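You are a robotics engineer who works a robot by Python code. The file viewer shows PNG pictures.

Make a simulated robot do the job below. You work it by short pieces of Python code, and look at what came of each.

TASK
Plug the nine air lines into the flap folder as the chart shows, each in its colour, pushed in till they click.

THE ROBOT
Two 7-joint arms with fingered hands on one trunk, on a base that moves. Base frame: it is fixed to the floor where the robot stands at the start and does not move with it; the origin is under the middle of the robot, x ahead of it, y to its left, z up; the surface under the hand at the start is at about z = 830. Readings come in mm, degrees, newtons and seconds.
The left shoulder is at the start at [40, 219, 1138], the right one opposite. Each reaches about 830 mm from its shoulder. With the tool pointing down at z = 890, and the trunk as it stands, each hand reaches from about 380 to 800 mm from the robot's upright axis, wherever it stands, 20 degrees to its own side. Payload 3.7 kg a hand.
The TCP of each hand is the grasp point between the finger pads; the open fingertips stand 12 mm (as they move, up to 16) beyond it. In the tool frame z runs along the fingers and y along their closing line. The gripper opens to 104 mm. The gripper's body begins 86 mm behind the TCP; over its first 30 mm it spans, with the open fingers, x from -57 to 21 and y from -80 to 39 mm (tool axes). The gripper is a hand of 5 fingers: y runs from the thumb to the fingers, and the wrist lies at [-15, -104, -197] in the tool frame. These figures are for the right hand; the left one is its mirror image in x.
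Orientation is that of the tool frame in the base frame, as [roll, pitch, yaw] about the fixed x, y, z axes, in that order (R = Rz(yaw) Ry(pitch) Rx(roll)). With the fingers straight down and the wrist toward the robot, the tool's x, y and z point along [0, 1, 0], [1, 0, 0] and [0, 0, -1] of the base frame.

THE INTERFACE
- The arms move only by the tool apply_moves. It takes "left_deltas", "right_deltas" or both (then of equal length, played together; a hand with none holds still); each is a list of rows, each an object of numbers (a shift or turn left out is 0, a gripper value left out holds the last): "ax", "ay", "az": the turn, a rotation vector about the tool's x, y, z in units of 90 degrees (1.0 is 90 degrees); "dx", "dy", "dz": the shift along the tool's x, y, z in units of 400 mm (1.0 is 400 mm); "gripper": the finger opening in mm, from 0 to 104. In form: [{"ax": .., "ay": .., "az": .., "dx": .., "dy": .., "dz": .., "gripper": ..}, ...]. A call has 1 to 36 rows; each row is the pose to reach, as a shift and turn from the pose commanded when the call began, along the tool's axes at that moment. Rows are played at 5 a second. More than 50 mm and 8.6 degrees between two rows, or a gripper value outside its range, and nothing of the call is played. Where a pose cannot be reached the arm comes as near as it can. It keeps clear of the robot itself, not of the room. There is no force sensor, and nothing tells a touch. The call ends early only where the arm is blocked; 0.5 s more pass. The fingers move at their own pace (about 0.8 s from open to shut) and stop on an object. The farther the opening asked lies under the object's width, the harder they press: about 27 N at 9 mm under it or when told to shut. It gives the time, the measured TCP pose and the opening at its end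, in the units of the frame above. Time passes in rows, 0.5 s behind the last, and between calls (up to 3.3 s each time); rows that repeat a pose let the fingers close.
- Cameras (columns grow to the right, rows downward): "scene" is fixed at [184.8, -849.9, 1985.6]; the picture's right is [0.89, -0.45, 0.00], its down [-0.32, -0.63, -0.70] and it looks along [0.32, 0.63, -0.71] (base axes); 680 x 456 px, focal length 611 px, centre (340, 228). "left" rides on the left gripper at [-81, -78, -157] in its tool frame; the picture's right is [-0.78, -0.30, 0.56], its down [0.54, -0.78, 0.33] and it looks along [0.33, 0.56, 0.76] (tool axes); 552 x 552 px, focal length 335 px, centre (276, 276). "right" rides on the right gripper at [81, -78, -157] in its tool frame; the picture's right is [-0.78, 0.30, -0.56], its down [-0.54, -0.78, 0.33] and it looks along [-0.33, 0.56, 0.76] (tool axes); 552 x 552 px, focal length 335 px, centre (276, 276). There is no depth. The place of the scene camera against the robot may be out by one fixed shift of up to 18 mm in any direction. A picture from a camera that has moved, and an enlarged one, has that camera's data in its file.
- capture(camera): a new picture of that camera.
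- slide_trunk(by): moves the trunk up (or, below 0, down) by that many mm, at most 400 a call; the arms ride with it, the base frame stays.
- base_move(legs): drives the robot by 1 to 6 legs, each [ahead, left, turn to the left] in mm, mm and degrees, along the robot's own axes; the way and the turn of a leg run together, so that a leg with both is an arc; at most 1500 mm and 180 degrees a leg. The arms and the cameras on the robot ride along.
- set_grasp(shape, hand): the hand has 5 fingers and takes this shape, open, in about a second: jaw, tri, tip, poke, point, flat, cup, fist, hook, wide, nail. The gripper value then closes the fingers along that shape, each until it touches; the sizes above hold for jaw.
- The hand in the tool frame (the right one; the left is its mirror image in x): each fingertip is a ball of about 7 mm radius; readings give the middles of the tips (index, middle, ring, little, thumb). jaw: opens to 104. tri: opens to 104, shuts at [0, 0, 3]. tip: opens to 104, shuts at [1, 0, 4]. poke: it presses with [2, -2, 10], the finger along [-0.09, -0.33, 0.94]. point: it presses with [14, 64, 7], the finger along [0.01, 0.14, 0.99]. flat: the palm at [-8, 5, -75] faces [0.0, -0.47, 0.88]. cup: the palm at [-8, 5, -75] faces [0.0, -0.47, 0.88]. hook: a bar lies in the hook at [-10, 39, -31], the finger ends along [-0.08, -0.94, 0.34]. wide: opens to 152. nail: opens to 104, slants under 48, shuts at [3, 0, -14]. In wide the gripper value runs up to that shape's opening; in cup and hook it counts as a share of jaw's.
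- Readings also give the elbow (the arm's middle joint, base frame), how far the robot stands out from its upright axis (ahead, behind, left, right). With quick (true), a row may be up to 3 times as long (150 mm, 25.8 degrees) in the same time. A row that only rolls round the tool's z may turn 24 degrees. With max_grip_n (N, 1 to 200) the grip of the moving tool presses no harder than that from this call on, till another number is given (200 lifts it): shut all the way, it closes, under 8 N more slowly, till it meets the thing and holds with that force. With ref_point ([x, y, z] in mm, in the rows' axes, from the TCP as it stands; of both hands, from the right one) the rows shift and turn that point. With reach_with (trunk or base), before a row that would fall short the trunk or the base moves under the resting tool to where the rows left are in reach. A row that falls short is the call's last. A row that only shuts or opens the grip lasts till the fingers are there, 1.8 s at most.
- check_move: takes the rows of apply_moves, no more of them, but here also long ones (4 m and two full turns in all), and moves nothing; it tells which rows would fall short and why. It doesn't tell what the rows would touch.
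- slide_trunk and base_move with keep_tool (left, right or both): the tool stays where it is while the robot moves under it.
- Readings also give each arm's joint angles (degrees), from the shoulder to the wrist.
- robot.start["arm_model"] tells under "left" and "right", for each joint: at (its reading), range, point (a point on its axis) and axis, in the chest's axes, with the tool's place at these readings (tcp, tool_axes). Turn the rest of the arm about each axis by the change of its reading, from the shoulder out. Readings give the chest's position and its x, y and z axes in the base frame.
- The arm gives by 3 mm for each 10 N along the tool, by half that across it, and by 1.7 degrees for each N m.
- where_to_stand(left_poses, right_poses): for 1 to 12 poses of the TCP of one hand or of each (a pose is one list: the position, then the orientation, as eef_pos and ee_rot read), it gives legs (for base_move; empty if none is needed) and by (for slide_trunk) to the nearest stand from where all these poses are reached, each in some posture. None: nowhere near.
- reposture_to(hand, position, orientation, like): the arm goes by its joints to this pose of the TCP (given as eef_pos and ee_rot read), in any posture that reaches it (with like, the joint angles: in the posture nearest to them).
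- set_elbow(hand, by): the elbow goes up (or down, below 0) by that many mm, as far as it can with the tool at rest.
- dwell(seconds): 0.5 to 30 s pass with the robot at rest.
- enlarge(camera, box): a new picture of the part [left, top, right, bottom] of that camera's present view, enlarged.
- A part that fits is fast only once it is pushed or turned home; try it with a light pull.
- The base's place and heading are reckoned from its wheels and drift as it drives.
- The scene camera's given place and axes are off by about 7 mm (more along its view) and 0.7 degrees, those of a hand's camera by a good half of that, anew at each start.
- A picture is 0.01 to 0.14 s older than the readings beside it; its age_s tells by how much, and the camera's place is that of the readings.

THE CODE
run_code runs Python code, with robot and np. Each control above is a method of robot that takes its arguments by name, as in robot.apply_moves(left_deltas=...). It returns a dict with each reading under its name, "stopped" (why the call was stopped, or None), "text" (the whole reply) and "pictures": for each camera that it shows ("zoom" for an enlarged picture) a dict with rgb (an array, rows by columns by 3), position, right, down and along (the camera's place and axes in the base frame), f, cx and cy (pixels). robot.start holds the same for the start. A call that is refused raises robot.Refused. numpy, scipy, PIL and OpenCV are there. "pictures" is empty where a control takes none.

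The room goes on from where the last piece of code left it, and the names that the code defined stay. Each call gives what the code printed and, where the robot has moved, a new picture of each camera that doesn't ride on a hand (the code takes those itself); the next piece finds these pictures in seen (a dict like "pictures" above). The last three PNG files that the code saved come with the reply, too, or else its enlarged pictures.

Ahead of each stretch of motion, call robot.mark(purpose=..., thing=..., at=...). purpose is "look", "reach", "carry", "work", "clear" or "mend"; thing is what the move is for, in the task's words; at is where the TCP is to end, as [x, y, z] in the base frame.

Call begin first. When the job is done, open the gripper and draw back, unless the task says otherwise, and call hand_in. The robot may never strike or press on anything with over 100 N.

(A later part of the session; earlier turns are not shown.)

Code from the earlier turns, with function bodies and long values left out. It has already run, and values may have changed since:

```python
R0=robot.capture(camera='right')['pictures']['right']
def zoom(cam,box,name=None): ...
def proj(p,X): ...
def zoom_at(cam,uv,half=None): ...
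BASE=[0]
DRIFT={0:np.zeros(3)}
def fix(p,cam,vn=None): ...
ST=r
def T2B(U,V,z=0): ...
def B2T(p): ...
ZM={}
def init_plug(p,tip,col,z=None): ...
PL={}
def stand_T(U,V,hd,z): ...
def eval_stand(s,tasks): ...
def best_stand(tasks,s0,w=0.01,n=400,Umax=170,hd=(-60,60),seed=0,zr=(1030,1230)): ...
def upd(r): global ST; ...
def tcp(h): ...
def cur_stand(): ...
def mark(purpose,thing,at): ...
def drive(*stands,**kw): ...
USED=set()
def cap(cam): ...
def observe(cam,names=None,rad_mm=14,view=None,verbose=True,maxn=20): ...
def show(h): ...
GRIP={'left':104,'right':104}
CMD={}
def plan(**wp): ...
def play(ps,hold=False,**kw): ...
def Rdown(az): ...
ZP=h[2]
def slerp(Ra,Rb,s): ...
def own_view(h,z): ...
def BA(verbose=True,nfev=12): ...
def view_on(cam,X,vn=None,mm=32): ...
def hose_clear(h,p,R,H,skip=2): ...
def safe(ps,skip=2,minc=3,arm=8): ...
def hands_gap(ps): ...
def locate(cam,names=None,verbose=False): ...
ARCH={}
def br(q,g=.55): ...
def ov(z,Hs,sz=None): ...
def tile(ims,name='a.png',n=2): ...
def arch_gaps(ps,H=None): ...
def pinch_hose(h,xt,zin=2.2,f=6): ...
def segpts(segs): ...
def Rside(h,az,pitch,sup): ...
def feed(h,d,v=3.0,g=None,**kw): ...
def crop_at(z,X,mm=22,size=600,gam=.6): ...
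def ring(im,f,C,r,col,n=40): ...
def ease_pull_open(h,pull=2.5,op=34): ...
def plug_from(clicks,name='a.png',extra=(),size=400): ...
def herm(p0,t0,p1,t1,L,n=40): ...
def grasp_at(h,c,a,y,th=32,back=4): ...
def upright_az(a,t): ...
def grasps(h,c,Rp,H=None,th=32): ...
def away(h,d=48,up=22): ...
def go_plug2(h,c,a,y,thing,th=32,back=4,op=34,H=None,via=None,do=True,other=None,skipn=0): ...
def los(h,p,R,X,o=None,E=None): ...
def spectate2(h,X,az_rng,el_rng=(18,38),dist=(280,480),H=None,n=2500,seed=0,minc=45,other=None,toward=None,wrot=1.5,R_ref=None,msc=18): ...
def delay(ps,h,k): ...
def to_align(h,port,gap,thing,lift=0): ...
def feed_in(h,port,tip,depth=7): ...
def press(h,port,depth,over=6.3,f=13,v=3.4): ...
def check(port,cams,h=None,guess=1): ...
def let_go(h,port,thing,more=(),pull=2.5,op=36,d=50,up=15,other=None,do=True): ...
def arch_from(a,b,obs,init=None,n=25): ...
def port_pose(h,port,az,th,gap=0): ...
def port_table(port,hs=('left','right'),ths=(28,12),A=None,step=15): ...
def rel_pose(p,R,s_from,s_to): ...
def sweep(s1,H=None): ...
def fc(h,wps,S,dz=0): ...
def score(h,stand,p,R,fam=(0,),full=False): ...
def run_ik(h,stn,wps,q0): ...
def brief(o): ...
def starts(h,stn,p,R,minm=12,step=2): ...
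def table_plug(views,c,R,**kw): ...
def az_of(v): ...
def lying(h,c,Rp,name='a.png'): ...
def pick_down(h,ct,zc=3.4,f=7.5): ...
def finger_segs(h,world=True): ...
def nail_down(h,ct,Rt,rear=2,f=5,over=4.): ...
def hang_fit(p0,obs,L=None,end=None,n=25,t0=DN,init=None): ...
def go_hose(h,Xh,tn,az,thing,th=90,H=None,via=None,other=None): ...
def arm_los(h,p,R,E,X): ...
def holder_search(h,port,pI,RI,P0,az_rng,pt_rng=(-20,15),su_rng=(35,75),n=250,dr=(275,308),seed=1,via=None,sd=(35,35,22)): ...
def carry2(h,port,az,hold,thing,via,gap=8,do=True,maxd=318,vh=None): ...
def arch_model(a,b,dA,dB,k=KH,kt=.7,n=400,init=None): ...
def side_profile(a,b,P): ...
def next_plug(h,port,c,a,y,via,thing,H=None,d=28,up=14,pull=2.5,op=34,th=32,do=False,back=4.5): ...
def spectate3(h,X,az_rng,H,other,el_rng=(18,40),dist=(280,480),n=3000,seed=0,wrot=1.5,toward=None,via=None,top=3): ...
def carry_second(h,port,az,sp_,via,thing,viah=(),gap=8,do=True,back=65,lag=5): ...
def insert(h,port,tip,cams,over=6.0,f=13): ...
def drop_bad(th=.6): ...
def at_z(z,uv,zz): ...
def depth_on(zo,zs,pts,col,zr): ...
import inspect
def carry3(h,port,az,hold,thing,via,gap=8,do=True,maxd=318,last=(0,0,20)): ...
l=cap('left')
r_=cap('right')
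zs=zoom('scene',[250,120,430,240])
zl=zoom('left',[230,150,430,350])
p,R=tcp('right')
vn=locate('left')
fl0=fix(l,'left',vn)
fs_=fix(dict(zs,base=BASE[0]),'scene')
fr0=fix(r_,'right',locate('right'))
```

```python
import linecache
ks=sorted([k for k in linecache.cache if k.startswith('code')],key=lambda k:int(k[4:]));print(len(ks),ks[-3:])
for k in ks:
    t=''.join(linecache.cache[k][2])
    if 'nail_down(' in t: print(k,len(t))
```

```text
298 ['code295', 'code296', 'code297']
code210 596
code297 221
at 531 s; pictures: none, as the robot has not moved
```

```python
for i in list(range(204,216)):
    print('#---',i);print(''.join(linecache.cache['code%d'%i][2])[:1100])
zs=zoom('scene',[470,230,680,456]);print(np.asarray(zs['rgb']).shape);z2=zoom('scene',[490,320,560,367]);tile([br(zs,.8),br(z2,.6)],'a.png',2);print(PL.keys())
```

```text
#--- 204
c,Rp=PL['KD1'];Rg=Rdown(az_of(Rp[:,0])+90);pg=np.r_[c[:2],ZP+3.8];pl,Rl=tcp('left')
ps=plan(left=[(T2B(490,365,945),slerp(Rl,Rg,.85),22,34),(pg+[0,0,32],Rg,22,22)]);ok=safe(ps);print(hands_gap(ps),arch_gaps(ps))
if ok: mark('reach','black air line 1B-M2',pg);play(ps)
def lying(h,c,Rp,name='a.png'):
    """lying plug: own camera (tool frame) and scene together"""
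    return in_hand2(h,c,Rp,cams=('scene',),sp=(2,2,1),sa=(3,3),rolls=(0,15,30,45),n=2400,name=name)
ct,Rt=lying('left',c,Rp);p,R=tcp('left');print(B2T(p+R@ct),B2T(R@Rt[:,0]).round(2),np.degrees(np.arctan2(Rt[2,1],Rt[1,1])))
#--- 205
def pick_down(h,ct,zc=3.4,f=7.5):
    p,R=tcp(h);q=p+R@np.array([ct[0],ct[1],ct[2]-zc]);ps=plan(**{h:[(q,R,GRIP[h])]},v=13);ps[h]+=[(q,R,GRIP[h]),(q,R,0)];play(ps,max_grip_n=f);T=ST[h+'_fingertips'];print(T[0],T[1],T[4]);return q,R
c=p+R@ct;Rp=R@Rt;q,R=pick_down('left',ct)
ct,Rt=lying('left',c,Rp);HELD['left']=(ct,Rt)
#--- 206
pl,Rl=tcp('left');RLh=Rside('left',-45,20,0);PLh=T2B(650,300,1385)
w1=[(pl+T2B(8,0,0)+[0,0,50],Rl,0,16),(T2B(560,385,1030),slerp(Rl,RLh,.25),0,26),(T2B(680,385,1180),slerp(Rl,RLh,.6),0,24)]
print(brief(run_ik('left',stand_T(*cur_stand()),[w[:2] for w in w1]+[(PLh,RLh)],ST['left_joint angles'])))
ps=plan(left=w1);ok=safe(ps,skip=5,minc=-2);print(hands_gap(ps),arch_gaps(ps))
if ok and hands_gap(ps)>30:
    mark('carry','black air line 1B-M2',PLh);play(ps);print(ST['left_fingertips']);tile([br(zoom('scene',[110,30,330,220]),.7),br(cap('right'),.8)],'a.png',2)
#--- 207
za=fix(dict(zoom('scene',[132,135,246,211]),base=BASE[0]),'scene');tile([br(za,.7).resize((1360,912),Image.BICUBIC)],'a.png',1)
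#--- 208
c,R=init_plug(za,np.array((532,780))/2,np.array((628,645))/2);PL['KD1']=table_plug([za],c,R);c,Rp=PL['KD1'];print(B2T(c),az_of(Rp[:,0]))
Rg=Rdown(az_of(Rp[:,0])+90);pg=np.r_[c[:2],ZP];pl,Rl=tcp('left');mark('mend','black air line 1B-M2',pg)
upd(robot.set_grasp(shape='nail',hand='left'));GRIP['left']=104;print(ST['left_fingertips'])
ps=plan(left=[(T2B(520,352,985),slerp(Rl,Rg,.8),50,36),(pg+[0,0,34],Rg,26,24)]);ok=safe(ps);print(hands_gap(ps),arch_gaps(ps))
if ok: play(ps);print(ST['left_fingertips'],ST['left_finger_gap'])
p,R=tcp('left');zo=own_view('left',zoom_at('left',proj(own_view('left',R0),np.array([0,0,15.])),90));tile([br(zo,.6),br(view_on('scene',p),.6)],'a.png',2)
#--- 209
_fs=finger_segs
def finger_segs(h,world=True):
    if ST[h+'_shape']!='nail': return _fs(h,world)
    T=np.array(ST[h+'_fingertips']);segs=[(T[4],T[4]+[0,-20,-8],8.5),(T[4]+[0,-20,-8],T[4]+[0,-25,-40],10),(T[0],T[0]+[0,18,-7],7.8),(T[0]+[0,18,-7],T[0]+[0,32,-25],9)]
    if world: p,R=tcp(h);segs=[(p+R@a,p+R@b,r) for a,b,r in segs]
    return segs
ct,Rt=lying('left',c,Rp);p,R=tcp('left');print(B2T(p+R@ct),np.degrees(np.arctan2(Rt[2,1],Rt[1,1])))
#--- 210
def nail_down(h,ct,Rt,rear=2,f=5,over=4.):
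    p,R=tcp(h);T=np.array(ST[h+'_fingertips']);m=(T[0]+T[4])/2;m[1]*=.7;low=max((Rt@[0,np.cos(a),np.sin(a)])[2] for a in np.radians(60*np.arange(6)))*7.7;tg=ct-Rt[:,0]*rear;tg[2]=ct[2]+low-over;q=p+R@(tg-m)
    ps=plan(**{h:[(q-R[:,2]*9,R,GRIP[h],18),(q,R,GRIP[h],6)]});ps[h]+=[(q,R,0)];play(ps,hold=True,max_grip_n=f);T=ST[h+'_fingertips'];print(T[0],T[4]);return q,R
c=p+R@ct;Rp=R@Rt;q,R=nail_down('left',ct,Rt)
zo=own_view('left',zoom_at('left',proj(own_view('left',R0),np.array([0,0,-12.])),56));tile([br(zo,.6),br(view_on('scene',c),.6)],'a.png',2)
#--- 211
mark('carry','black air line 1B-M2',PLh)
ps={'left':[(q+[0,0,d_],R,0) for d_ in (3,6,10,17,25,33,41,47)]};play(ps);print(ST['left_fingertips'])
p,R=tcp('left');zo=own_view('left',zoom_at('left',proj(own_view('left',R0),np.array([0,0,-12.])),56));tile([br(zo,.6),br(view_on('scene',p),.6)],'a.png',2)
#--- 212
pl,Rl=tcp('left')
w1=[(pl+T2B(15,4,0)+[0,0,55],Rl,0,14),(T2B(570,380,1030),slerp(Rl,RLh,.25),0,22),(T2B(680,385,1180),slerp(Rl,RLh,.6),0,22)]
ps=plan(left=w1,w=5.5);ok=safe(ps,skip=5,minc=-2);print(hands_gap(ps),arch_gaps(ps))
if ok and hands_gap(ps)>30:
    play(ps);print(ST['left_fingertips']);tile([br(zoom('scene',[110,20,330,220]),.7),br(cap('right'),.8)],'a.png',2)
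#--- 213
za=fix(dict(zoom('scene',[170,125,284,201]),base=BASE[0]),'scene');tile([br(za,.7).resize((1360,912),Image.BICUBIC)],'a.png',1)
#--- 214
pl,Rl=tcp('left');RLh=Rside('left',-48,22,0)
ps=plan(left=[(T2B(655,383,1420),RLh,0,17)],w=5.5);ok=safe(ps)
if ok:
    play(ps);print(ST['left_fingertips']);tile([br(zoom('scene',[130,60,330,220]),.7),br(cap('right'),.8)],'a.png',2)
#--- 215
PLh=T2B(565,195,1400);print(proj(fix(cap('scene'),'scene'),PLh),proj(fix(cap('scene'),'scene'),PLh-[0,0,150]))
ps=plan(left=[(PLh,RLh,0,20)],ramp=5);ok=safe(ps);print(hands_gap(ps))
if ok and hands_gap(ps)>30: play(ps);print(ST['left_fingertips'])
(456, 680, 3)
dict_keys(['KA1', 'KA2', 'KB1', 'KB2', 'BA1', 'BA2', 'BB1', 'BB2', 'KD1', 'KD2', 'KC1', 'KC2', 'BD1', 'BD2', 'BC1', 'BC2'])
at 531 s; pictures: a.png
```

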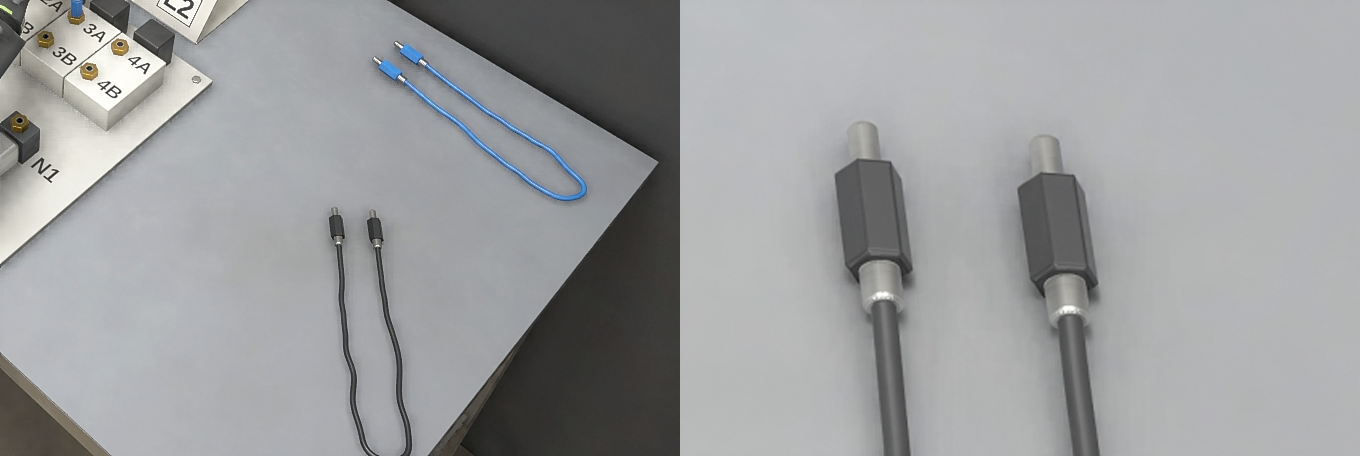

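```python
for port in ('N1','3B','L1','4A','K1','2A','L2','4B','AIR','P'):
    port_table(port,ths=(30,12) if port in('3B','4A','2A','4B','P') else (30,),step=15)
```

```text
N1 left 30 -210:25 -195:9 -180:-5 -165:-37 -150:-54 -135:-29 -120:-43 -105:-40 -90:-27 -75:-22 -60:-22 -45:-14 -30:-2 -15:8 0:8 15:10
N1 right 30 -15:-24 0:-19 15:-9 30:1 45:14 60:29 75:44 90:54 105:67 120:78 135:86 150:75 165:66 180:61 195:57 210:52
3B left 30 -210:5 -195:3!3 -180:-2!-4 -165:-9!-1 -150:-34!-13 -135:-33!-3 -120:-23!1 -105:-43!6 -90:-39!-7 -75:-43!-9 -60:-50!-1 -45:-10!6 -30:5 -15:8 0:9 15:12
3B left 12 -210:-4 -195:0!8 -180:-16!1 -165:-45!5 -150:-55!2 -135:-27!2 -120:-36!6 -105:-36!9 -90:-59!6 -75:-39!8 -60:-20!10 -45:-19 -30:-12 -15:-4 0:-1 15:0
3B right 30 -15:-51 0:-40 15:-53 30:-37 45:-23 60:-11 75:8!12 90:0!7 105:-8!6 120:0!1 135:-6!-4 150:-10!-13 165:-4!0 180:-2!-4 195:-3!4 210:0
3B right 12 -15:-33 0:-34 15:-37 30:-54 45:-45 60:-15 75:-19!8 90:-17!7 105:-8!9 120:-12!6 135:-11!2 150:-7!2 165:-4!4 180:-5!1 195:-8!9 210:-10
L1 left 30 -210:3 -195:17 -180:15 -165:25 -150:44 -135:41 -120:31 -105:7 -90:-16 -75:-29 -60:-15 -45:0 -30:14 -15:11 0:-1 15:-19
L1 right 30 -15:-19 0:-29 15:-12 30:6 45:20 60:25 75:-1 90:-20 105:-26 120:-30 135:-33 150:-33 165:-36 180:-32 195:-40 210:-46
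4A left 30 -210:43 -195:35 -180:26 -165:14 -150:7 -135:-6 -120:-18 -105:-22!6 -90:-38!-7 -75:-14!-9 -60:-4!-1 -45:10!6 -30:20 -15:15 0:16 15:23
4A left 12 -210:38 -195:28 -180:19 -165:14 -150:15 -135:15 -120:0 -105:-3 -90:5!6 -75:4!9 -60:1!10 -45:10 -30:21 -15:23 0:16 15:16
4A right 30 -15:-31 0:-33 15:-6 30:26 45:52 60:57 75:60 90:63 105:60 120:54 135:46 150:37 165:26 180:17 195:14 210:19
4A right 12 -15:14 0:1 15:-4 30:5 45:26 60:54 75:51 90:61 105:57 120:48 135:37 150:26 165:18 180:15 195:20 210:23
K1 left 30 -210:73 -195:83 -180:92 -165:97 -150:94 -135:87 -120:78 -105:68 -90:55 -75:45 -60:32 -45:16 -30:-1 -15:-16 0:-29 15:-39
K1 right 30 -15:11 0:7 15:12 30:0 45:-13 60:-18 75:-31 90:-38 105:-34 120:-45 135:-58 150:-37 165:-4 180:0 195:28 210:62
2A left 30 -210:13 -195:10 -180:14 -165:10 -150:0 -135:-13 -120:-20 -105:-24!6 -90:-15!-7 -75:-37!-9 -60:-46!-1 -45:-34!6 -30:-35!4 -15:-33!3 0:-23!-4 15:-32!-1
2A left 12 -210:19 -195:13 -180:5 -165:0 -150:-15 -135:-28 -120:-30 -105:-21!12 -90:-13!6 -75:-38!7 -60:-58!10 -45:-42 -30:-12 -15:-1!8 0:-7!1 15:-13!5
2A right 30 -15:-16!0 0:-25!-4 15:-49!4 30:-35 45:-36!6 60:-31!-1 75:-27!-8 90:-15!-7 105:-17!7 120:-10 135:0 150:1 165:11 180:15 195:13 210:17
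2A right 12 -15:-31!4 0:-24!1 15:-16!9 30:-14 45:-32 60:-58!10 75:-48!7 90:-18!6 105:0!12 120:-14 135:0 150:4 165:6 180:14 195:19 210:21
L2 left 30 -210:3 -195:1 -180:-3 -165:-9 -150:-21 -135:-33 -120:-18 -105:-2 -90:3 -75:6 -60:22 -45:29 -30:35 -15:43 0:47 15:44
L2 right 30 -15:33 0:49 15:59 30:61 45:50 60:31 75:19 90:21 105:14 120:-3 135:-25 150:-32 165:-47 180:-41 195:-32 210:-45
4B left 30 -210:32 -195:23 -180:15 -165:5 -150:-9 -135:-21 -120:-40!9 -105:-58!4 -90:-39 -75:-17 -60:11 -45:30 -30:32 -15:38 0:46 15:55
4B left 12 -210:28 -195:24 -180:18 -165:15 -150:-7 -135:-27 -120:-36 -105:-25 -90:0 -75:9 -60:18 -45:30 -30:31 -15:32 0:38 15:46
4B right 30 -15:-47 0:-35 15:-6 30:17 45:40 60:58 75:76 90:67 105:57 120:45 135:36 150:31 165:31 180:31 195:20 210:5!4
4B right 12 -15:-24 0:-36 15:-29 30:-5 45:24 60:20 75:26 90:43 105:45 120:36 135:31 150:31 165:36 180:34 195:24 210:15
AIR left 30 -210:86!8 -195:97!-2 -180:100!-2 -165:103!-2 -150:108!2 -135:117!2 -120:128!6 -105:140 -90:133 -75:112 -60:76 -45:44 -30:17 -15:0 0:-13 15:-20
AIR right 30 -15:101 0:98 15:98 30:65 45:34 60:10 75:-1 90:-17 105:-16 120:-21!6 135:-43!2 150:-19!2 165:15!-2 180:52!-2 195:74!-2 210:90!8
P left 30 -210:-11!-7 -195:-5!-7 -180:-8!0 -165:-6!-1 -150:5!3 -135:14!11 -120:23 -105:31 -90:36 -75:33 -60:13 -45:-19 -30:-54!10 -15:-45!9 0:-47!11 15:-44!3
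P left 12 -210:-8!0 -195:-2!0 -180:-1!1 -165:-8!-1 -150:-6!0 -135:5!5 -120:16 -105:25 -90:24 -75:6 -60:-12 -45:-25!12 -30:-16!11 -15:-33 0:-25!6 15:-23!0
P right 30 -15:7!6 0:3!0 15:-7!-10 30:-11!-2 45:-31!-9 60:-60!-9 75:-36!-9 90:-58!-4 105:-31!-12 120:-6!-3 135:-11!7 150:-16!8 165:-9!0 180:-2!-3 195:3!0 210:11!7
P right 12 -15:7!9 0:-4!2 15:-10!-1 30:-10!1 45:-7!0 60:-7!0 75:-23!0 90:-19!3 105:-30!0 120:-29!4 135:-32!11 150:-22 165:-21!6 180:-14!0 195:-5!-1 210:6!3
at 531 s; pictures: none, as the robot has not moved
```

```python
z2f=fix(dict(z2,base=BASE[0]),'scene')
for n_,(tp,cl) in {'KB1':((862-680,125),(882-680,298)),'KB2':((1043-680,138),(1068-680,314))}.items():
    c,R=init_plug(z2f,np.array(tp),np.array(cl));PL[n_]=table_plug([z2f],c,R);print(n_,B2T(PL[n_][0]),az_of(PL[n_][1][:,0]))
c1,R1=PL['KB1'];Rg=Rdown(az_of(R1[:,0])-90)
tasks=[('right',[(np.r_[c1[:2],ZP],Rg)],(0,)),
 ('right',[port_pose('right','N1',a,30) for a in (90,110,130)],(0,)),
 ('right',[port_pose('right','3B',75,28)],(0,)),('right',[port_pose('right','3B',78,14)],(0,)),
 ('left',[(T2B(545,-270,1410),Rside('left',a,-14,50)) for a in (-100,-80,-60)],(0,)),
 ('left',[(T2B(545,-270,1190),Rside('left',a,-5,55)) for a in (-100,-80,-60)],(0,))]
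for seed in (0,1):
    print(best_stand(tasks,cur_stand(),w=.01,n=300,seed=seed))
```

```text
KB1 [ 710.1 -581.6  827.6] 40.1
KB2 [ 737.1 -613.7  827.6] 40.0
(array([  96.3,  -83.3,   -3.6, 1073.1]), array([37., 42., 39., 43., 36., 36.]))
(array([  92.6, -101. ,    4.6, 1208.6]), array([37., 42., 38., 41., 37., 36.]))
at 531 s; pictures: none, as the robot has not moved
```

```python
print({k:(B2T(PL[k][0]).round(),az_of(PL[k][1][:,0])) for k in ('BB1','BB2')})
cb,Rb_=min([PL['BB1'],PL['BB2']],key=lambda a:B2T(a[0])[0])
tasks6=[('right',[(np.r_[cb[:2],ZP],Rdown(az_of(Rb_[:,0])-90))],(0,)),
 ('left',[port_pose('left','L1',a,30) for a in (-150,-135,-122)],(0,)),
 ('right',[port_pose('right','4A',a,20) for a in (60,90,120)],(0,))]
print(best_stand(tasks6,(100,-200,10,1150),w=.01,n=300))
for seed in (0,1): print(best_stand(tasks+tasks6,(100,-200,10,1150),w=.005,n=300,seed=seed))
```

```text
{'BB1': (array([ 995., -501.,  828.]), 84.1), 'BB2': (array([ 953., -496.,  828.]), 84.0)}
(array([ 168.9, -358.9,   26.6, 1123.5]), array([35., 45., 35.]))
(array([ 166.1, -446.4,   23.7, 1069. ]), array([20., 20., 30., 23., 42., 37., 22., 32., 49.]))
(array([ 162. , -443. ,   24. , 1073.7]), array([21., 20., 30., 25., 42., 38., 21., 33., 49.]))
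at 531 s; pictures: none, as the robot has not moved
```

```python
S5=np.array([135,-175,4,1222.]);print(np.round(eval_stand(S5,tasks)),np.round(eval_stand([135,-175,4,1170],tasks)),np.round(eval_stand([135,-140,0,1222],tasks)))
s0=cur_stand();pg=np.r_[c1[:2],ZP]
pw,Rw=rel_pose(pg+[0,0,165],Rg,S5,s0);print(B2T(pw))
pLw,RLw=rel_pose(T2B(520,-190,1275),Rside('left',-80,0,0),S5,s0);print(B2T(pLw))
p,R=tcp('right');aw,_=away('right',50,6);print(B2T(aw))
more=[(T2B(745,-125,945),slerp(R,Rw,.1),40,24),(T2B(745,-215,1000),slerp(R,Rw,.45),50,30),(pw,Rw,60,30)]
q0,Q0=tcp('left')
ps=let_go('right','1A','blue line 1A-M1',more=more,d=42,up=8,other={'left':[(T2B(590,45,1170),slerp(Q0,RLw,.5),40,22),(pLw,RLw,40,22)]},do=False)
for k in ('1A','3A','1B','2B'): print(k,[hose_clear('right',a,b,ARCH[k],0)[0] for a,b,_ in ps['right'][5:]])
```

```text
[45. 32. 35. 39. 37. 30.] [41. 27. 31. 36. 38. 31.] [49. 36. 36. 40. 33. 29.]
[ 661.  -395.6  992.6]
[ 526.7   18.4 1275. ]
[742.7 -81.6 907.4]
right 28 rows {'table': 85, 'board': 28, 'chart': 68, 'wall': 263, 'plugs': 30} arm 69 q [ 51.  53. -38.  91.  31. -97.  70.] elbow [ 322. -394. 1108.] margin 18 max j2 53
left 28 rows {'table': 234, 'board': 181, 'chart': 276, 'wall': 410, 'plugs': 150} arm 157 q [ 48.  24. -36. 143.  29. -67. 125.] elbow [ 444.  402. 1039.] margin 1 max j2 48
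25 {'r:3A': (28, 5), 'r:2B': (28, 19), 'r:1B': (15, 19), 'r:1A': (4, 8)}
1A [6, 9, 8, 9, 15, 14, 16, 20, 26, 34, 42, 50, 55, 60, 68, 77, 87, 100, 113, 129, 144, 150, 152]
3A [41, 42, 43, 46, 47, 36, 31, 28, 29, 36, 42, 49, 54, 61, 71, 84, 100, 116, 132, 150, 167, 178, 180]
1B [20, 20, 21, 24, 28, 34, 42, 49, 59, 71, 81, 90, 94, 96, 100, 104, 110, 114, 118, 123, 129, 134, 136]
2B [32, 33, 37, 45, 52, 59, 66, 75, 85, 96, 107, 117, 125, 133, 143, 154, 166, 179, 190, 199, 210, 217, 220]
at 531 s; pictures: scene
```

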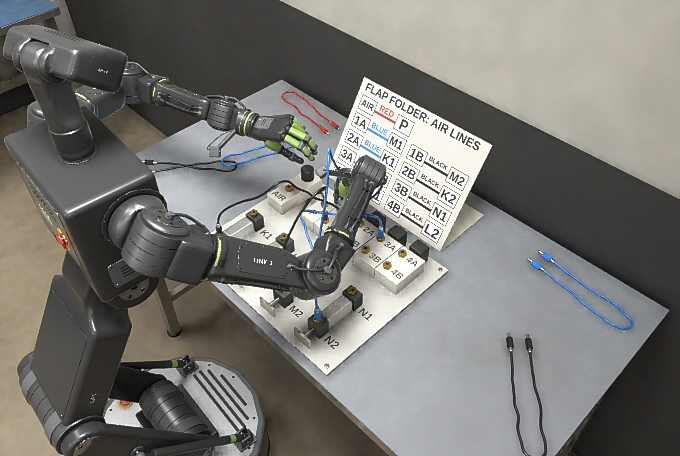

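```python
S5=np.array([125,-145,0,1222.]);st5=stand_T(*S5);print(np.round(eval_stand(S5,tasks)));ql=np.array(ST['left_joint angles'])
g=np.random.default_rng(0);res=[]
for i in range(70):
    az=g.uniform(-95,-55);Xp=T2B(g.uniform(560,640),g.uniform(-400,-300),g.uniform(1240,1280));Rp_=Rside('left',az,0,0);W=Xp-Rp_[:,2]*g.uniform(120,200);Rw_=Rside('left',az,g.uniform(0,15),g.uniform(0,25))
    RH=Rside('left',az+g.uniform(-10,20),g.uniform(-15,5),g.uniform(40,60))
    o=run_ik('left',st5,[(W,Rw_),(Xp,Rp_),(T2B(560,-290,1415),RH),(T2B(545,-265,1190),RH)],ql)
    res.append((min(k[2] for k in o)-max(0,max(k[1] for k in o)-70)-99*(max(k[3] for k in o)>2)+.05*min(o[0][4][2]-1100,60),B2T(Xp).round(),round(az),B2T(W).round(),brief(o),W,Rw_,RH))
res.sort(key=lambda r:-r[0])
for r in res[:6]: print(r[:5])
```

```text
[51. 38. 38. 42. 38. 30.]
(np.float64(27.304120253317443), array([ 589., -392., 1266.]), -95, array([ 601., -251., 1266.]), '[39,29,E1163] [19,24,E1106] [7,25,E1256] [21,27,E1088]')
(np.float64(22.961624750640553), array([ 580., -319., 1258.]), -90, array([ 581., -129., 1258.]), '[48,20,E1172] [45,19,E1101] [13,21,E1230] [22,20,E1065]')
(np.float64(18.451423274052225), array([ 578., -355., 1274.]), -89, array([ 575., -183., 1274.]), '[40,19,E1128] [30,19,E1097] [4,19,E1252] [11,17,E1066]')
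(np.float64(15.910817328882613), array([ 566., -345., 1248.]), -86, array([ 558., -220., 1248.]), '[39,17,E1102] [17,18,E1054] [2,15,E1180] [7,16,E991]')
(np.float64(15.181253609228207), array([ 576., -305., 1247.]), -93, array([ 587., -118., 1247.]), '[54,22,E1191] [51,21,E1099] [17,15,E1277] [21,12,E1110]')
(np.float64(14.077373526225012), array([ 591., -325., 1258.]), -88, array([ 586., -158., 1258.]), '[42,18,E1117] [35,19,E1081] [9,13,E1203] [14,13,E1023]')
at 531 s; pictures: none, as the robot has not moved
```

```python
W5,RW5=res[0][5]+[0,0,10],res[0][6];pLw,RLw=rel_pose(W5,RW5,S5,s0);pw,Rw=rel_pose(pg+[0,0,165],Rg,S5,s0);print(B2T(pLw),B2T(pw))
more=[(T2B(745,-125,945),slerp(R,Rw,.1),40,24),(T2B(750,-215,1000),slerp(R,Rw,.45),50,30),(pw,Rw,60,30)]
oth={'left':[(T2B(622,25,1180),slerp(Q0,RLw,.5),40,16),(pLw,RLw,40,16)]}
ps=let_go('right','1A','blue line 1A-M1',more=more,d=42,up=8,other=oth,do=False)
cl=[min(hose_clear('left',a,b,A_,0)[0] for A_ in ARCH.values()) for a,b,_ in ps['left'][5:]];print(cl)
if min(cl)>20 and hands_gap(ps)>18:
    ps=let_go('right','1A','blue line 1A-M1',more=more,d=42,up=8,other=oth,do=True)
    check('1A',('scene',));print(sweep(S5[:3]))
```

```text
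[ 614.7  -51.6 1276.1] [ 701.3 -389.2  992.6]
right 27 rows {'table': 85, 'board': 28, 'chart': 68, 'wall': 263, 'plugs': 30} arm 69 q [ 56.  48. -41.  82.  29. -93.  64.] elbow [ 352. -375. 1110.] margin 22 max j2 47
left 27 rows {'table': 234, 'board': 181, 'chart': 276, 'wall': 396, 'plugs': 150} arm 231 q [ 86.  27. -62. 109.  67. -54. 130.] elbow [ 503.  410. 1210.] margin 25 max j2 45
25 {'r:3A': (28, 5), 'r:2B': (28, 19), 'r:1B': (15, 19), 'r:1A': (4, 8)}
[43, 44, 49, 57, 64, 70, 76, 82, 87, 92, 98, 103, 106, 109, 111, 114, 116, 119, 122, 121, 120, 120]
right 27 rows {'table': 85, 'board': 28, 'chart': 68, 'wall': 263, 'plugs': 30} arm 69 q [ 56.  48. -41.  82.  29. -93.  64.] elbow [ 352. -375. 1110.] margin 22 max j2 47
left 27 rows {'table': 234, 'board': 181, 'chart': 276, 'wall': 396, 'plugs': 150} arm 231 q [ 86.  27. -62. 109.  67. -54. 130.] elbow [ 503.  410. 1210.] margin 25 max j2 45
25 {'r:3A': (28, 5), 'r:2B': (28, 19), 'r:1B': (15, 19), 'r:1A': (4, 8)}
right t 538.9 tcp [ 699.2 -391.4  993.9] gap 60.2 q [ 55.  48. -40.  83.  29. -93.  64.] elbow [ 346.3 -373.7 1111.6] chest z 1224.8
   err [-2.2 -2.2  1.3] [-0.4 -0.1 -0.1]
left t 538.9 tcp [ 613.2  -50.2 1278.5] gap 40.6 q [ 86.  27. -62. 110.  67. -54. 130.] elbow [ 500.   414.9 1212.9] chest z 1224.8
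   err [-1.5  1.4  2.4] [ 0.  -0.   0.1]
1A gap 0.25 tilt [ 0.4 -0.5] score [78.] [np.float64(1.0), np.float64(0.7)]
sweep room/arch/forearm {'left': [237, 86, 172], 'right': [129, 142, 148]}
86
at 539 s; pictures: scene, a.png
```

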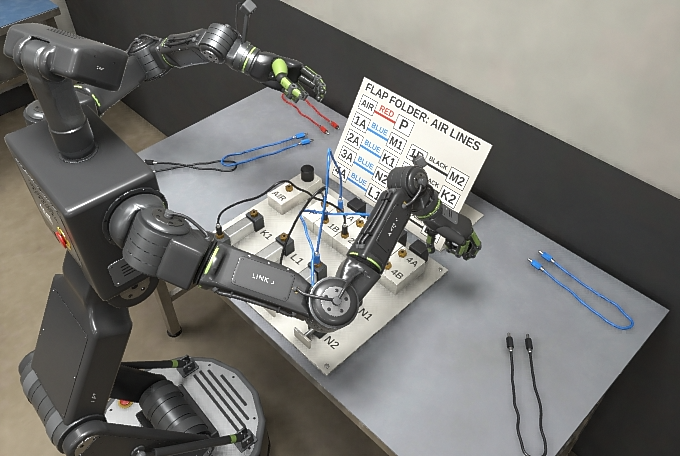

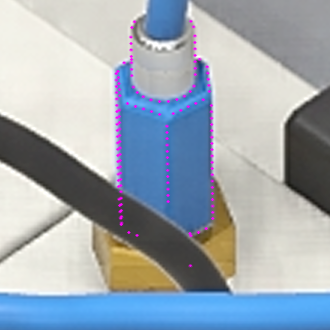

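```python
mark('reach','black air line 3B-N1',pg)
drive(S5[:3]);CMD.clear();upd(robot.set_grasp(shape='nail',hand='right'));GRIP['right']=104;show('left');show('right')
l=cap('left');r_=cap('right');tile([br(l,.8),br(r_,.8)],'a.png',2)
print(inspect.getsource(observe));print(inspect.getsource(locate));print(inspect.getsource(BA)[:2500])
```

```text
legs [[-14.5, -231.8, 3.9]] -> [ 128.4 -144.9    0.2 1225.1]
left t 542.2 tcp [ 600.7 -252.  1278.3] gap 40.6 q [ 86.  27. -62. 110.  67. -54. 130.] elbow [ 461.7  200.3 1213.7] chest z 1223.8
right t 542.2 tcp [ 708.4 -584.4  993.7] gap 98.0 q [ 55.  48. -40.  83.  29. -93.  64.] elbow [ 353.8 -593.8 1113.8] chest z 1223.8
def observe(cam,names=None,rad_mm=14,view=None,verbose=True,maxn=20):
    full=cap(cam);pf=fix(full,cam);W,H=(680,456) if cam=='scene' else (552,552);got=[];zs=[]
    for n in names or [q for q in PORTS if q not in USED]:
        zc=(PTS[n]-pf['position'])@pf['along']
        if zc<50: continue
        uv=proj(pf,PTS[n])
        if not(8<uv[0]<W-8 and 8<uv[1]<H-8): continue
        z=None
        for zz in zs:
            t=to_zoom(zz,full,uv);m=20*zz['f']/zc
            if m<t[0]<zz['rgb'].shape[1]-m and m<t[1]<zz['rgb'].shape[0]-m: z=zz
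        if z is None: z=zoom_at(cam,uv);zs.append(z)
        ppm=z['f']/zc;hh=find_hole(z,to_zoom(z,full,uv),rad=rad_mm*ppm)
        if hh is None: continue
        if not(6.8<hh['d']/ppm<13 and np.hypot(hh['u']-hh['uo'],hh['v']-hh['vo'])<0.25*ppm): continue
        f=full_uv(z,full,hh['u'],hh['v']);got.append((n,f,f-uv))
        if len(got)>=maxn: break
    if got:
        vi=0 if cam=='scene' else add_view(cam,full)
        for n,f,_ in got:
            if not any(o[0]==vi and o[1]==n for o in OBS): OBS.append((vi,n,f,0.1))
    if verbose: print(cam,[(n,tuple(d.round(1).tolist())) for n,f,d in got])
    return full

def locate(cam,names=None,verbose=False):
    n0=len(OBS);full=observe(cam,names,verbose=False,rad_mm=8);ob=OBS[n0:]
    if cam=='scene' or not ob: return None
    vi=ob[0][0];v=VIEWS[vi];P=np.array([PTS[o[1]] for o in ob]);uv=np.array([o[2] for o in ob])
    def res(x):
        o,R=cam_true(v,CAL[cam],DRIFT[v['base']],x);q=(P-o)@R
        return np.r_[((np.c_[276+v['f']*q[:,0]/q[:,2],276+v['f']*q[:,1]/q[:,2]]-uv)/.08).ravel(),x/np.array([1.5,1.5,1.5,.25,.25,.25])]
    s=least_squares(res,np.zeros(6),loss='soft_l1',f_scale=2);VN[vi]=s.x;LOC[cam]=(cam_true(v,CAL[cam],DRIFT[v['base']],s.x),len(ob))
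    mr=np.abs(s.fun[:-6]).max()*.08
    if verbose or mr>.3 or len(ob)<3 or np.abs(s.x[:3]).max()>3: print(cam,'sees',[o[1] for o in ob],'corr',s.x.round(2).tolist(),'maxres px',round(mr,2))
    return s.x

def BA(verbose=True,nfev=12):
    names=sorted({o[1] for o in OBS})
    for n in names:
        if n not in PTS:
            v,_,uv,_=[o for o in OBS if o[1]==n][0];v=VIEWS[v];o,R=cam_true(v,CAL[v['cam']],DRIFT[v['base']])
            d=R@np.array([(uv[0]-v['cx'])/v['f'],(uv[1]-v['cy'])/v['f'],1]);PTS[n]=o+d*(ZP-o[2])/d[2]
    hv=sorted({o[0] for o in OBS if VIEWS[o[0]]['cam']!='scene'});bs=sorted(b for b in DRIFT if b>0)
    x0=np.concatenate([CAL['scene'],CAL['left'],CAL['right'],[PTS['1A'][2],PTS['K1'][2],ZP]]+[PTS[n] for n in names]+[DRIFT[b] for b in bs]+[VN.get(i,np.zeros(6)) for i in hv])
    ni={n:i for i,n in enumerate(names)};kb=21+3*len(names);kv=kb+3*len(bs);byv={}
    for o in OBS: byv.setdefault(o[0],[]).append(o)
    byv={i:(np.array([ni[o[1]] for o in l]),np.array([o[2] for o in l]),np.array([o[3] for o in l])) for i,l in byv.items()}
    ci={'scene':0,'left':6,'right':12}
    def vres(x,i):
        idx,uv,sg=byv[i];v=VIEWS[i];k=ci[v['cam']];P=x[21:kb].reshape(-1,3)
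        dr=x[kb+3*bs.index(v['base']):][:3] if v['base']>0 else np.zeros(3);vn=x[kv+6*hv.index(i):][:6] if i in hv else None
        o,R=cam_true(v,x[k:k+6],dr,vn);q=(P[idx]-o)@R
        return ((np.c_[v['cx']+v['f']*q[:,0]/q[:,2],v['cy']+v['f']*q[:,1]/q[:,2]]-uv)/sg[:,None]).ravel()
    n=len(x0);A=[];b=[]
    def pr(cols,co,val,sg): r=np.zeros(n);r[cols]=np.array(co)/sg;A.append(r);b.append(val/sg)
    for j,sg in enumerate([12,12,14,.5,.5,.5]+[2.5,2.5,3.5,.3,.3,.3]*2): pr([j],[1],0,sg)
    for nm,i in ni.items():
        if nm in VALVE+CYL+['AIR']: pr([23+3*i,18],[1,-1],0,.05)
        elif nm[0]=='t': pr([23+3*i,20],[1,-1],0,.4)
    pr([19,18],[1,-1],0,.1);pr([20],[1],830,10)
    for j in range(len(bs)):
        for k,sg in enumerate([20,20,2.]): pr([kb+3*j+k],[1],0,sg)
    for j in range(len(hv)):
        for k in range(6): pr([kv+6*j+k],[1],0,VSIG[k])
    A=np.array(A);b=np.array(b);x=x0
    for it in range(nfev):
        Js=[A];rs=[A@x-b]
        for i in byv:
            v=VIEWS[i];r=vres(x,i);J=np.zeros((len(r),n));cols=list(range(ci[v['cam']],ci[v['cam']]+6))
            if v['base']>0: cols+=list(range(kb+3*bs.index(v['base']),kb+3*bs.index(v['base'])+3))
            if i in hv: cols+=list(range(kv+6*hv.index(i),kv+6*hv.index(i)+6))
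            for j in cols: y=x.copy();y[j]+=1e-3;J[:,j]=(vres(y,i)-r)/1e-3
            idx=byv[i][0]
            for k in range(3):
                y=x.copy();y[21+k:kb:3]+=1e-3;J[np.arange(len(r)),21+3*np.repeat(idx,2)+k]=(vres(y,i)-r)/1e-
at 542 s; pictures: scene, a.png
```

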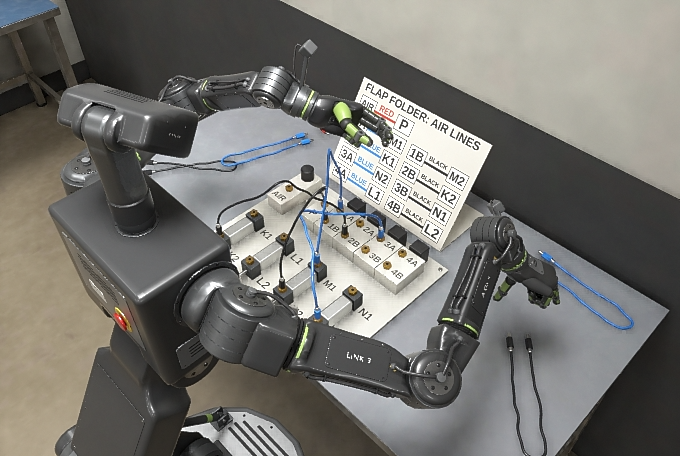

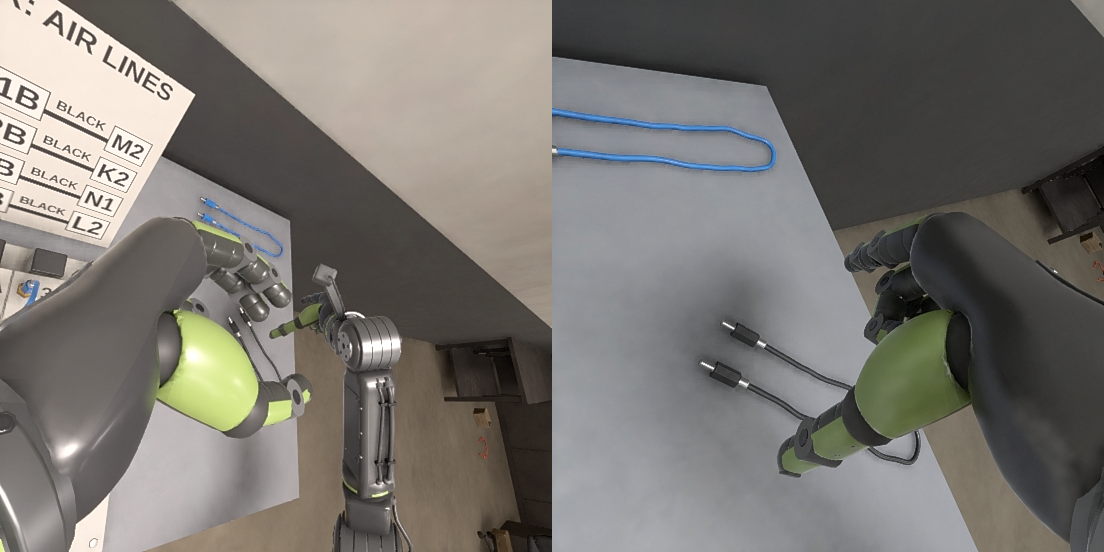

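```python
zr=fix(dict(zoom('right',[130,290,230,390]),base=BASE[0]),'right');fr=fix(r_,'right');d=[]
for n_,(tp,cl) in {'KB1':((149,363),(195,385)),'KB2':((171,322),(211,345))}.items():
    c,R=init_plug(fr,np.array(tp),np.array(cl));f=table_plug([zr],c,R);print(n_,B2T(f[0]-PL[n_][0]),az_of(f[1][:,0]));d.append(PL[n_][0]-f[0])
d=np.mean(d,0);print(d,DRIFT[BASE[0]])
if np.linalg.norm(d)<15:
    DRIFT[BASE[0]][:2]+=d[:2]
    ps=plan(right=[(pg+[0,0,34],Rg,26,24)]);ok=safe(ps)
    if ok: play(ps);print(ST['right_fingertips'],ST['right_finger_gap'])
    ct,Rt=lying('right',*PL['KB1']);p,R=tcp('right');print(B2T(p+R@ct),np.degrees(np.arctan2(Rt[2,1],Rt[1,1])))
    zo=own_view('right',zoom_at('right',proj(own_view('right',R0),np.array([0,10,15.])),110));tile([br(zo,.6),br(view_on('scene',p),.6)],'b.png',2)
```

```text
KB1 [ 0.9 -0.1  0. ] 40.1
KB2 [0.9 0.  0. ] 40.1
[-0.9 -0.3  0. ] [ 3.1  1.9 -0.2]
right 9 rows {'table': 46, 'board': 192, 'chart': 220, 'wall': 316, 'plugs': 262} arm 182 q [ 45.  44. -43.  74.  23. -77.  70.] elbow [ 345. -576. 1063.] margin 22 max j2 47
right t 544.8 tcp [ 710.7 -582.2  860.8] gap 29.5 q [ 44.  44. -42.  74.  22. -77.  69.] elbow [ 343.7 -571.3 1063.9] chest z 1223.8
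   err [ 0.6 -0.7 -0.8] [ 0.1 -0.1 -0. ]
[[1.8, 21.2, -13.3], [-8.7, -4.0, -47.6], [-24.7, -6.4, -55.5], [-36.7, -7.5, -63.0], [1.7, -24.0, -15.3]] 29.5
in hand [ 0.2 -1.8 35. ] theta -89.9 ay 0.2 | pinch is back 0.2 off-axis 31.9 side -1.8 score [75. 65.] off [[-0.0, -0.0, 0.0], [0.5, 1.2, -0.6]]
    {'index': [1.7, -48.3, 23.0], 'middle': [-9.0, -82.6, -2.2], 'thumb': [1.4, -50.3, -22.2]}
[ 709.7 -580.7  825.8] -175.63749964674665
at 545 s; pictures: scene, a.png, b.png
```

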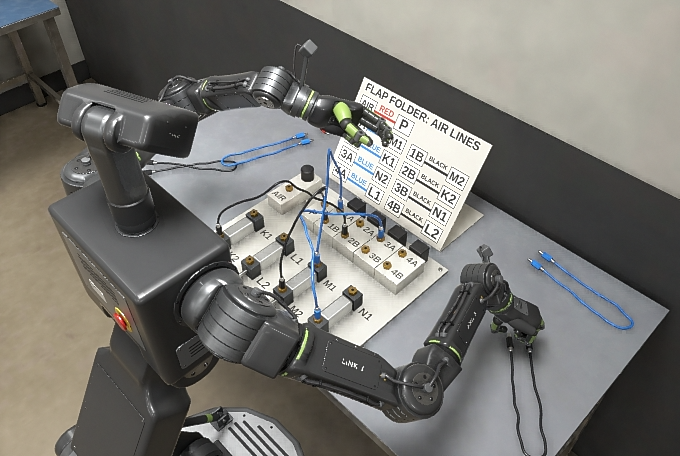

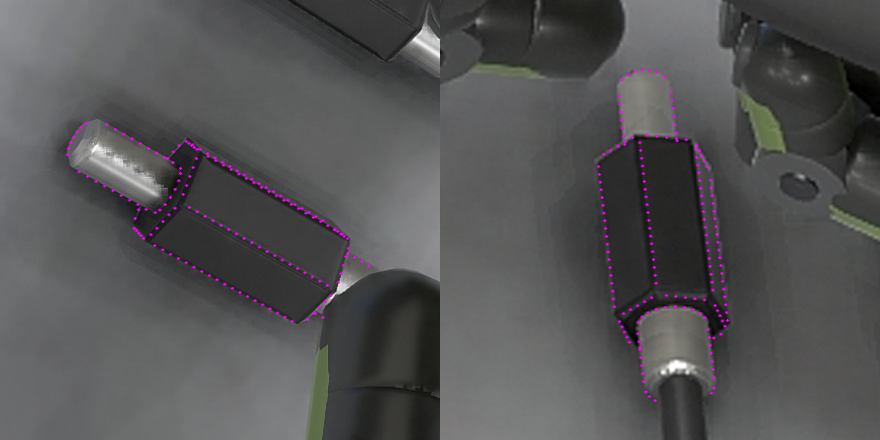

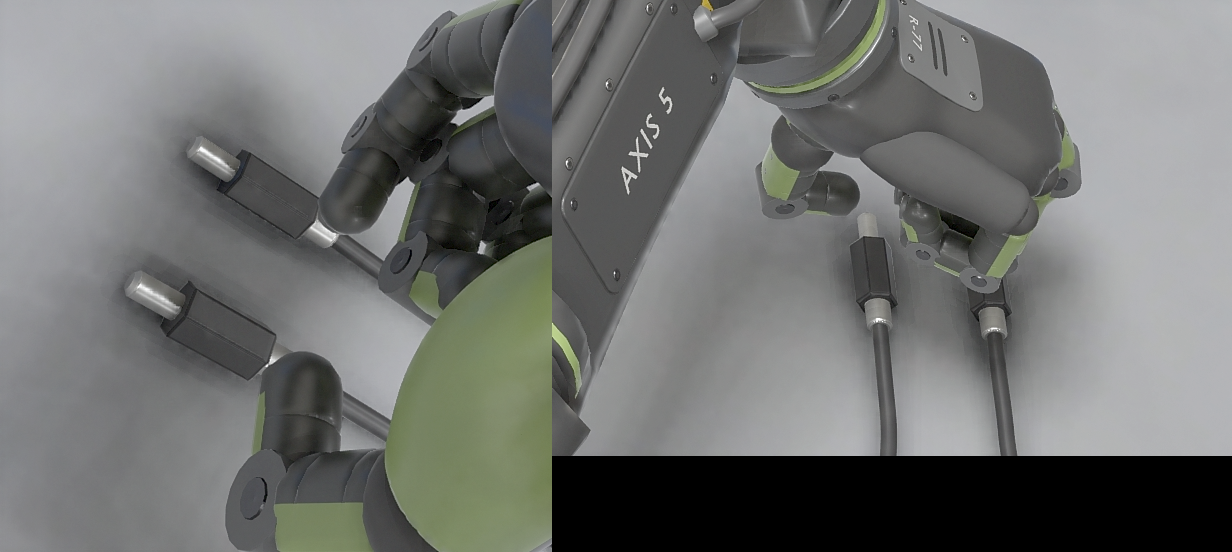

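```python
def nail_side(h,ct,Rt,y1,y2,rear=2,f=5,over=4.,h1=14):
    """land slantwise: y1,y2 = shift along the tool's y at tip height h1 and at the end"""
    p,R=tcp(h);T=np.array(ST[h+'_fingertips']);m=(T[0]+T[4])/2;m[1]=0;low=max((Rt@[0,np.cos(a),np.sin(a)])[2] for a in np.radians(60*np.arange(6)))*7.7;tg=ct-Rt[:,0]*rear;tg[2]=ct[2]+low-over;d=tg-m
    a=p+R@(d+[0,y1,over-h1]);q=p+R@(d+[0,y2,0]);g=GRIP[h]
    rows=[(p+(a-p)*s,R,g) for s in (.2,.55,.85,1)]+[(a+(q-a)*s,R,g) for s in (.4,.75,1)]+[(q,R,0)]
    play({h:rows},hold=True,max_grip_n=f);T=ST[h+'_fingertips'];print(T[0],T[4]);return q,R
mark('reach','black air line 3B-N1',pg)
q,R=nail_side('right',ct,Rt,-5.8,-11)
zo=own_view('right',zoom_at('right',proj(own_view('right',R0),np.array([0,8,-12.])),70));tile([br(zo,.6),br(view_on('scene',pg),.6)],'a.png',2)
```

```text
right t 547.2 tcp [ 701.1 -573.7  813.3] gap 17.5 q [ 40.  42. -44.  71.  20. -71.  73.] elbow [ 336.  -567.2 1047.2] chest z 1224.7
   err [1.3 1.  4.7] [ 0.1 -0.3 -0.1]
[3.0, 13.5, -14.6] [3.3, -16.3, -15.3]
at 547 s; pictures: scene, a.png
```

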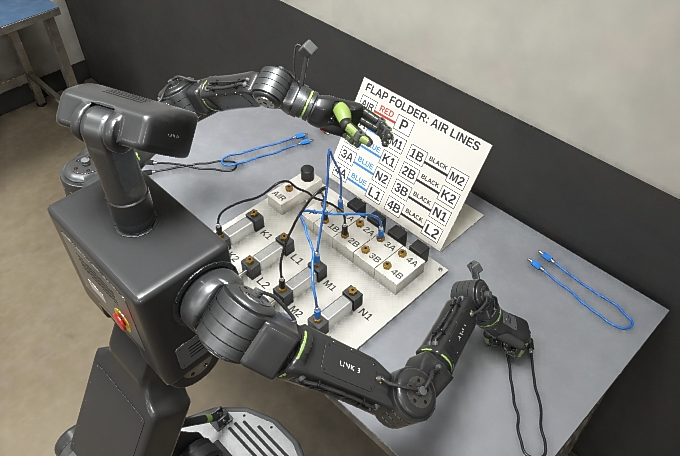

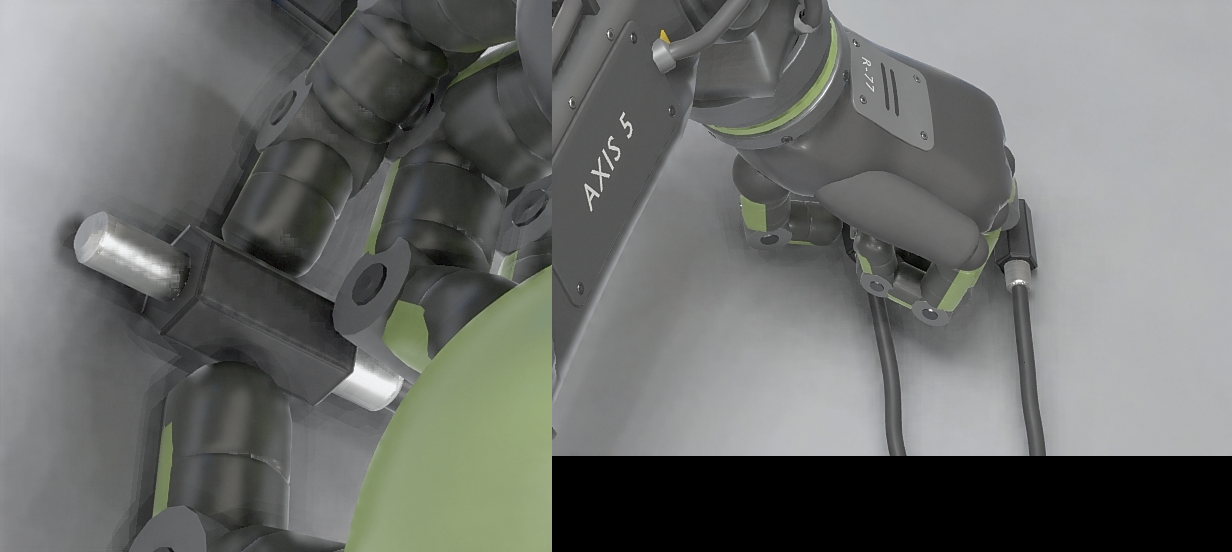

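```python
mark('carry','black air line 3B-N1',T2B(590,-392,1400))
ps={'right':[(q+[0,0,d_],R,0) for d_ in (3,6,10,17,25,33,41,47)]};play(ps);print(ST['right_fingertips'])
p,R=tcp('right');zo=own_view('right',zoom_at('right',proj(own_view('right',R0),np.array([0,0,-12.])),60));tile([br(zo,.6),br(view_on('scene',p),.6)],'a.png',2)
```

```text
right t 549.3 tcp [ 699.1 -575.4  856. ] gap 8.3 q [ 42.  45. -42.  77.  22. -78.  71.] elbow [ 331.4 -577.1 1059.7] chest z 1225.3
   err [-0.7 -0.7  0.4] [-0.1  0.1 -0. ]
[[4.5, 8.8, -13.6], [-8.9, -2.9, -56.8], [-25.1, -5.9, -64.8], [-36.5, -6.3, -68.5], [3.1, -15.4, -14.6]]
at 549 s; pictures: scene, a.png
```

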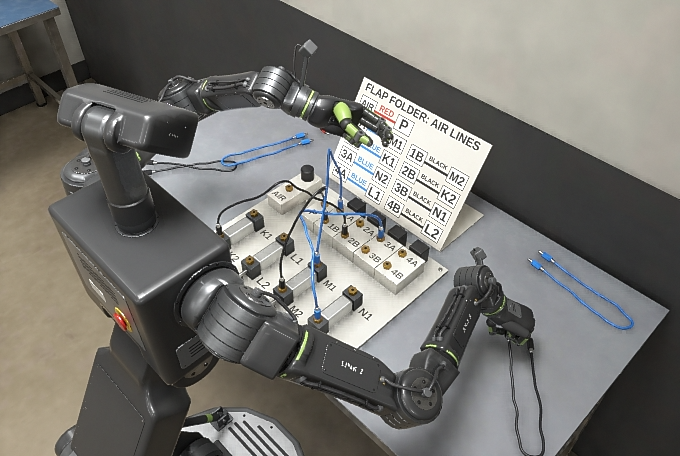

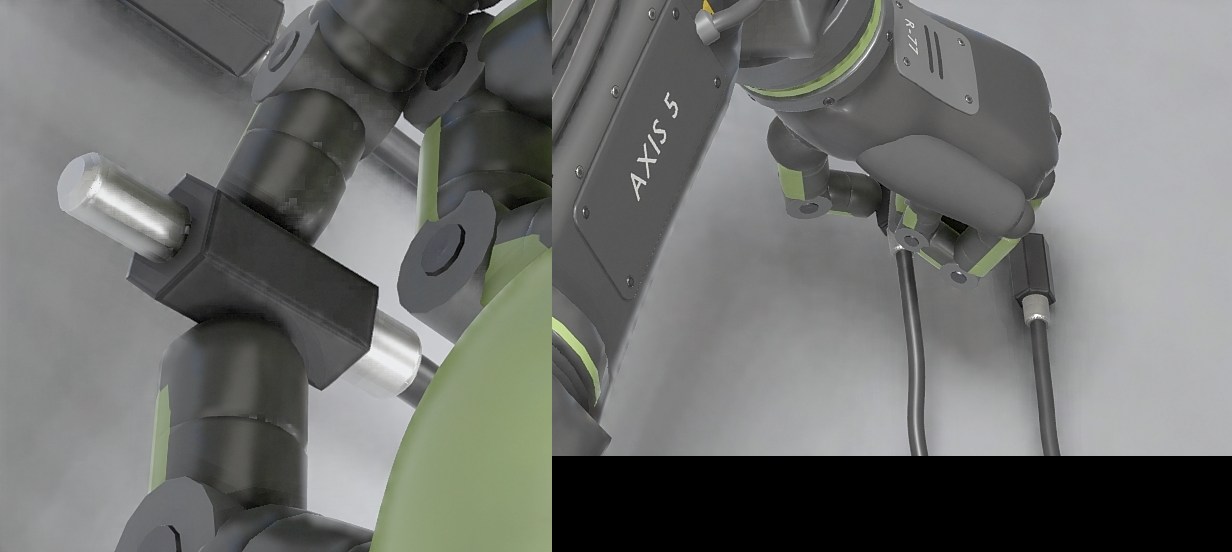

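```python
pl,Rl=tcp('right');RRh=Rside('right',46,22,0);PRh=T2B(598,-400,1412)
w1=[(pl+T2B(0,-4,55),Rl,0,14),(T2B(700,-590,1030),slerp(Rl,RRh,.25),0,22),(T2B(712,-598,1200),slerp(Rl,RRh,.6),0,22),(T2B(695,-575,1395),RRh,0,19),(PRh,RRh,0,16)]
print(brief(run_ik('right',stand_T(*cur_stand()),[w[:2] for w in w1],ST['right_joint angles'])))
ps=plan(right=w1,w=5.5,ramp=4);ok=safe(ps,skip=5,minc=-2);print(hands_gap(ps),arch_gaps(ps))
if ok and hands_gap(ps)>30:
    mark('carry','black air line 3B-N1',PRh);play(ps);print(ST['right_fingertips']);tile([br(cap('left'),.8),br(cap('right'),.8)],'a.png',2)
```

```text
[47,31,E1079] [57,31,E1114] [60,33,E1150] [59,32,E1195] [55,12,E1212]
right 45 rows {'table': 45, 'board': 185, 'chart': 222, 'wall': 338, 'plugs': 255} arm 178 q [  81.   48.  -15.  118.   57. -103.  107.] elbow [ 386. -598. 1211.] margin 11 max j2 59
168 {}
right t 560.2 tcp [ 598.1 -398.3 1412.6] gap 7.1 q [  84.   51.  -18.  118.   60. -100.  109.] elbow [ 372.9 -605.6 1218.1] chest z 1221.4
   err [0.1 1.7 0.6] [0.1 0.2 0.1]
[[4.2, 7.9, -13.4], [-8.9, -2.9, -56.8], [-25.0, -4.5, -63.9], [-36.5, -6.3, -68.5], [3.8, -15.6, -13.4]]
at 561 s; pictures: scene, a.png
```

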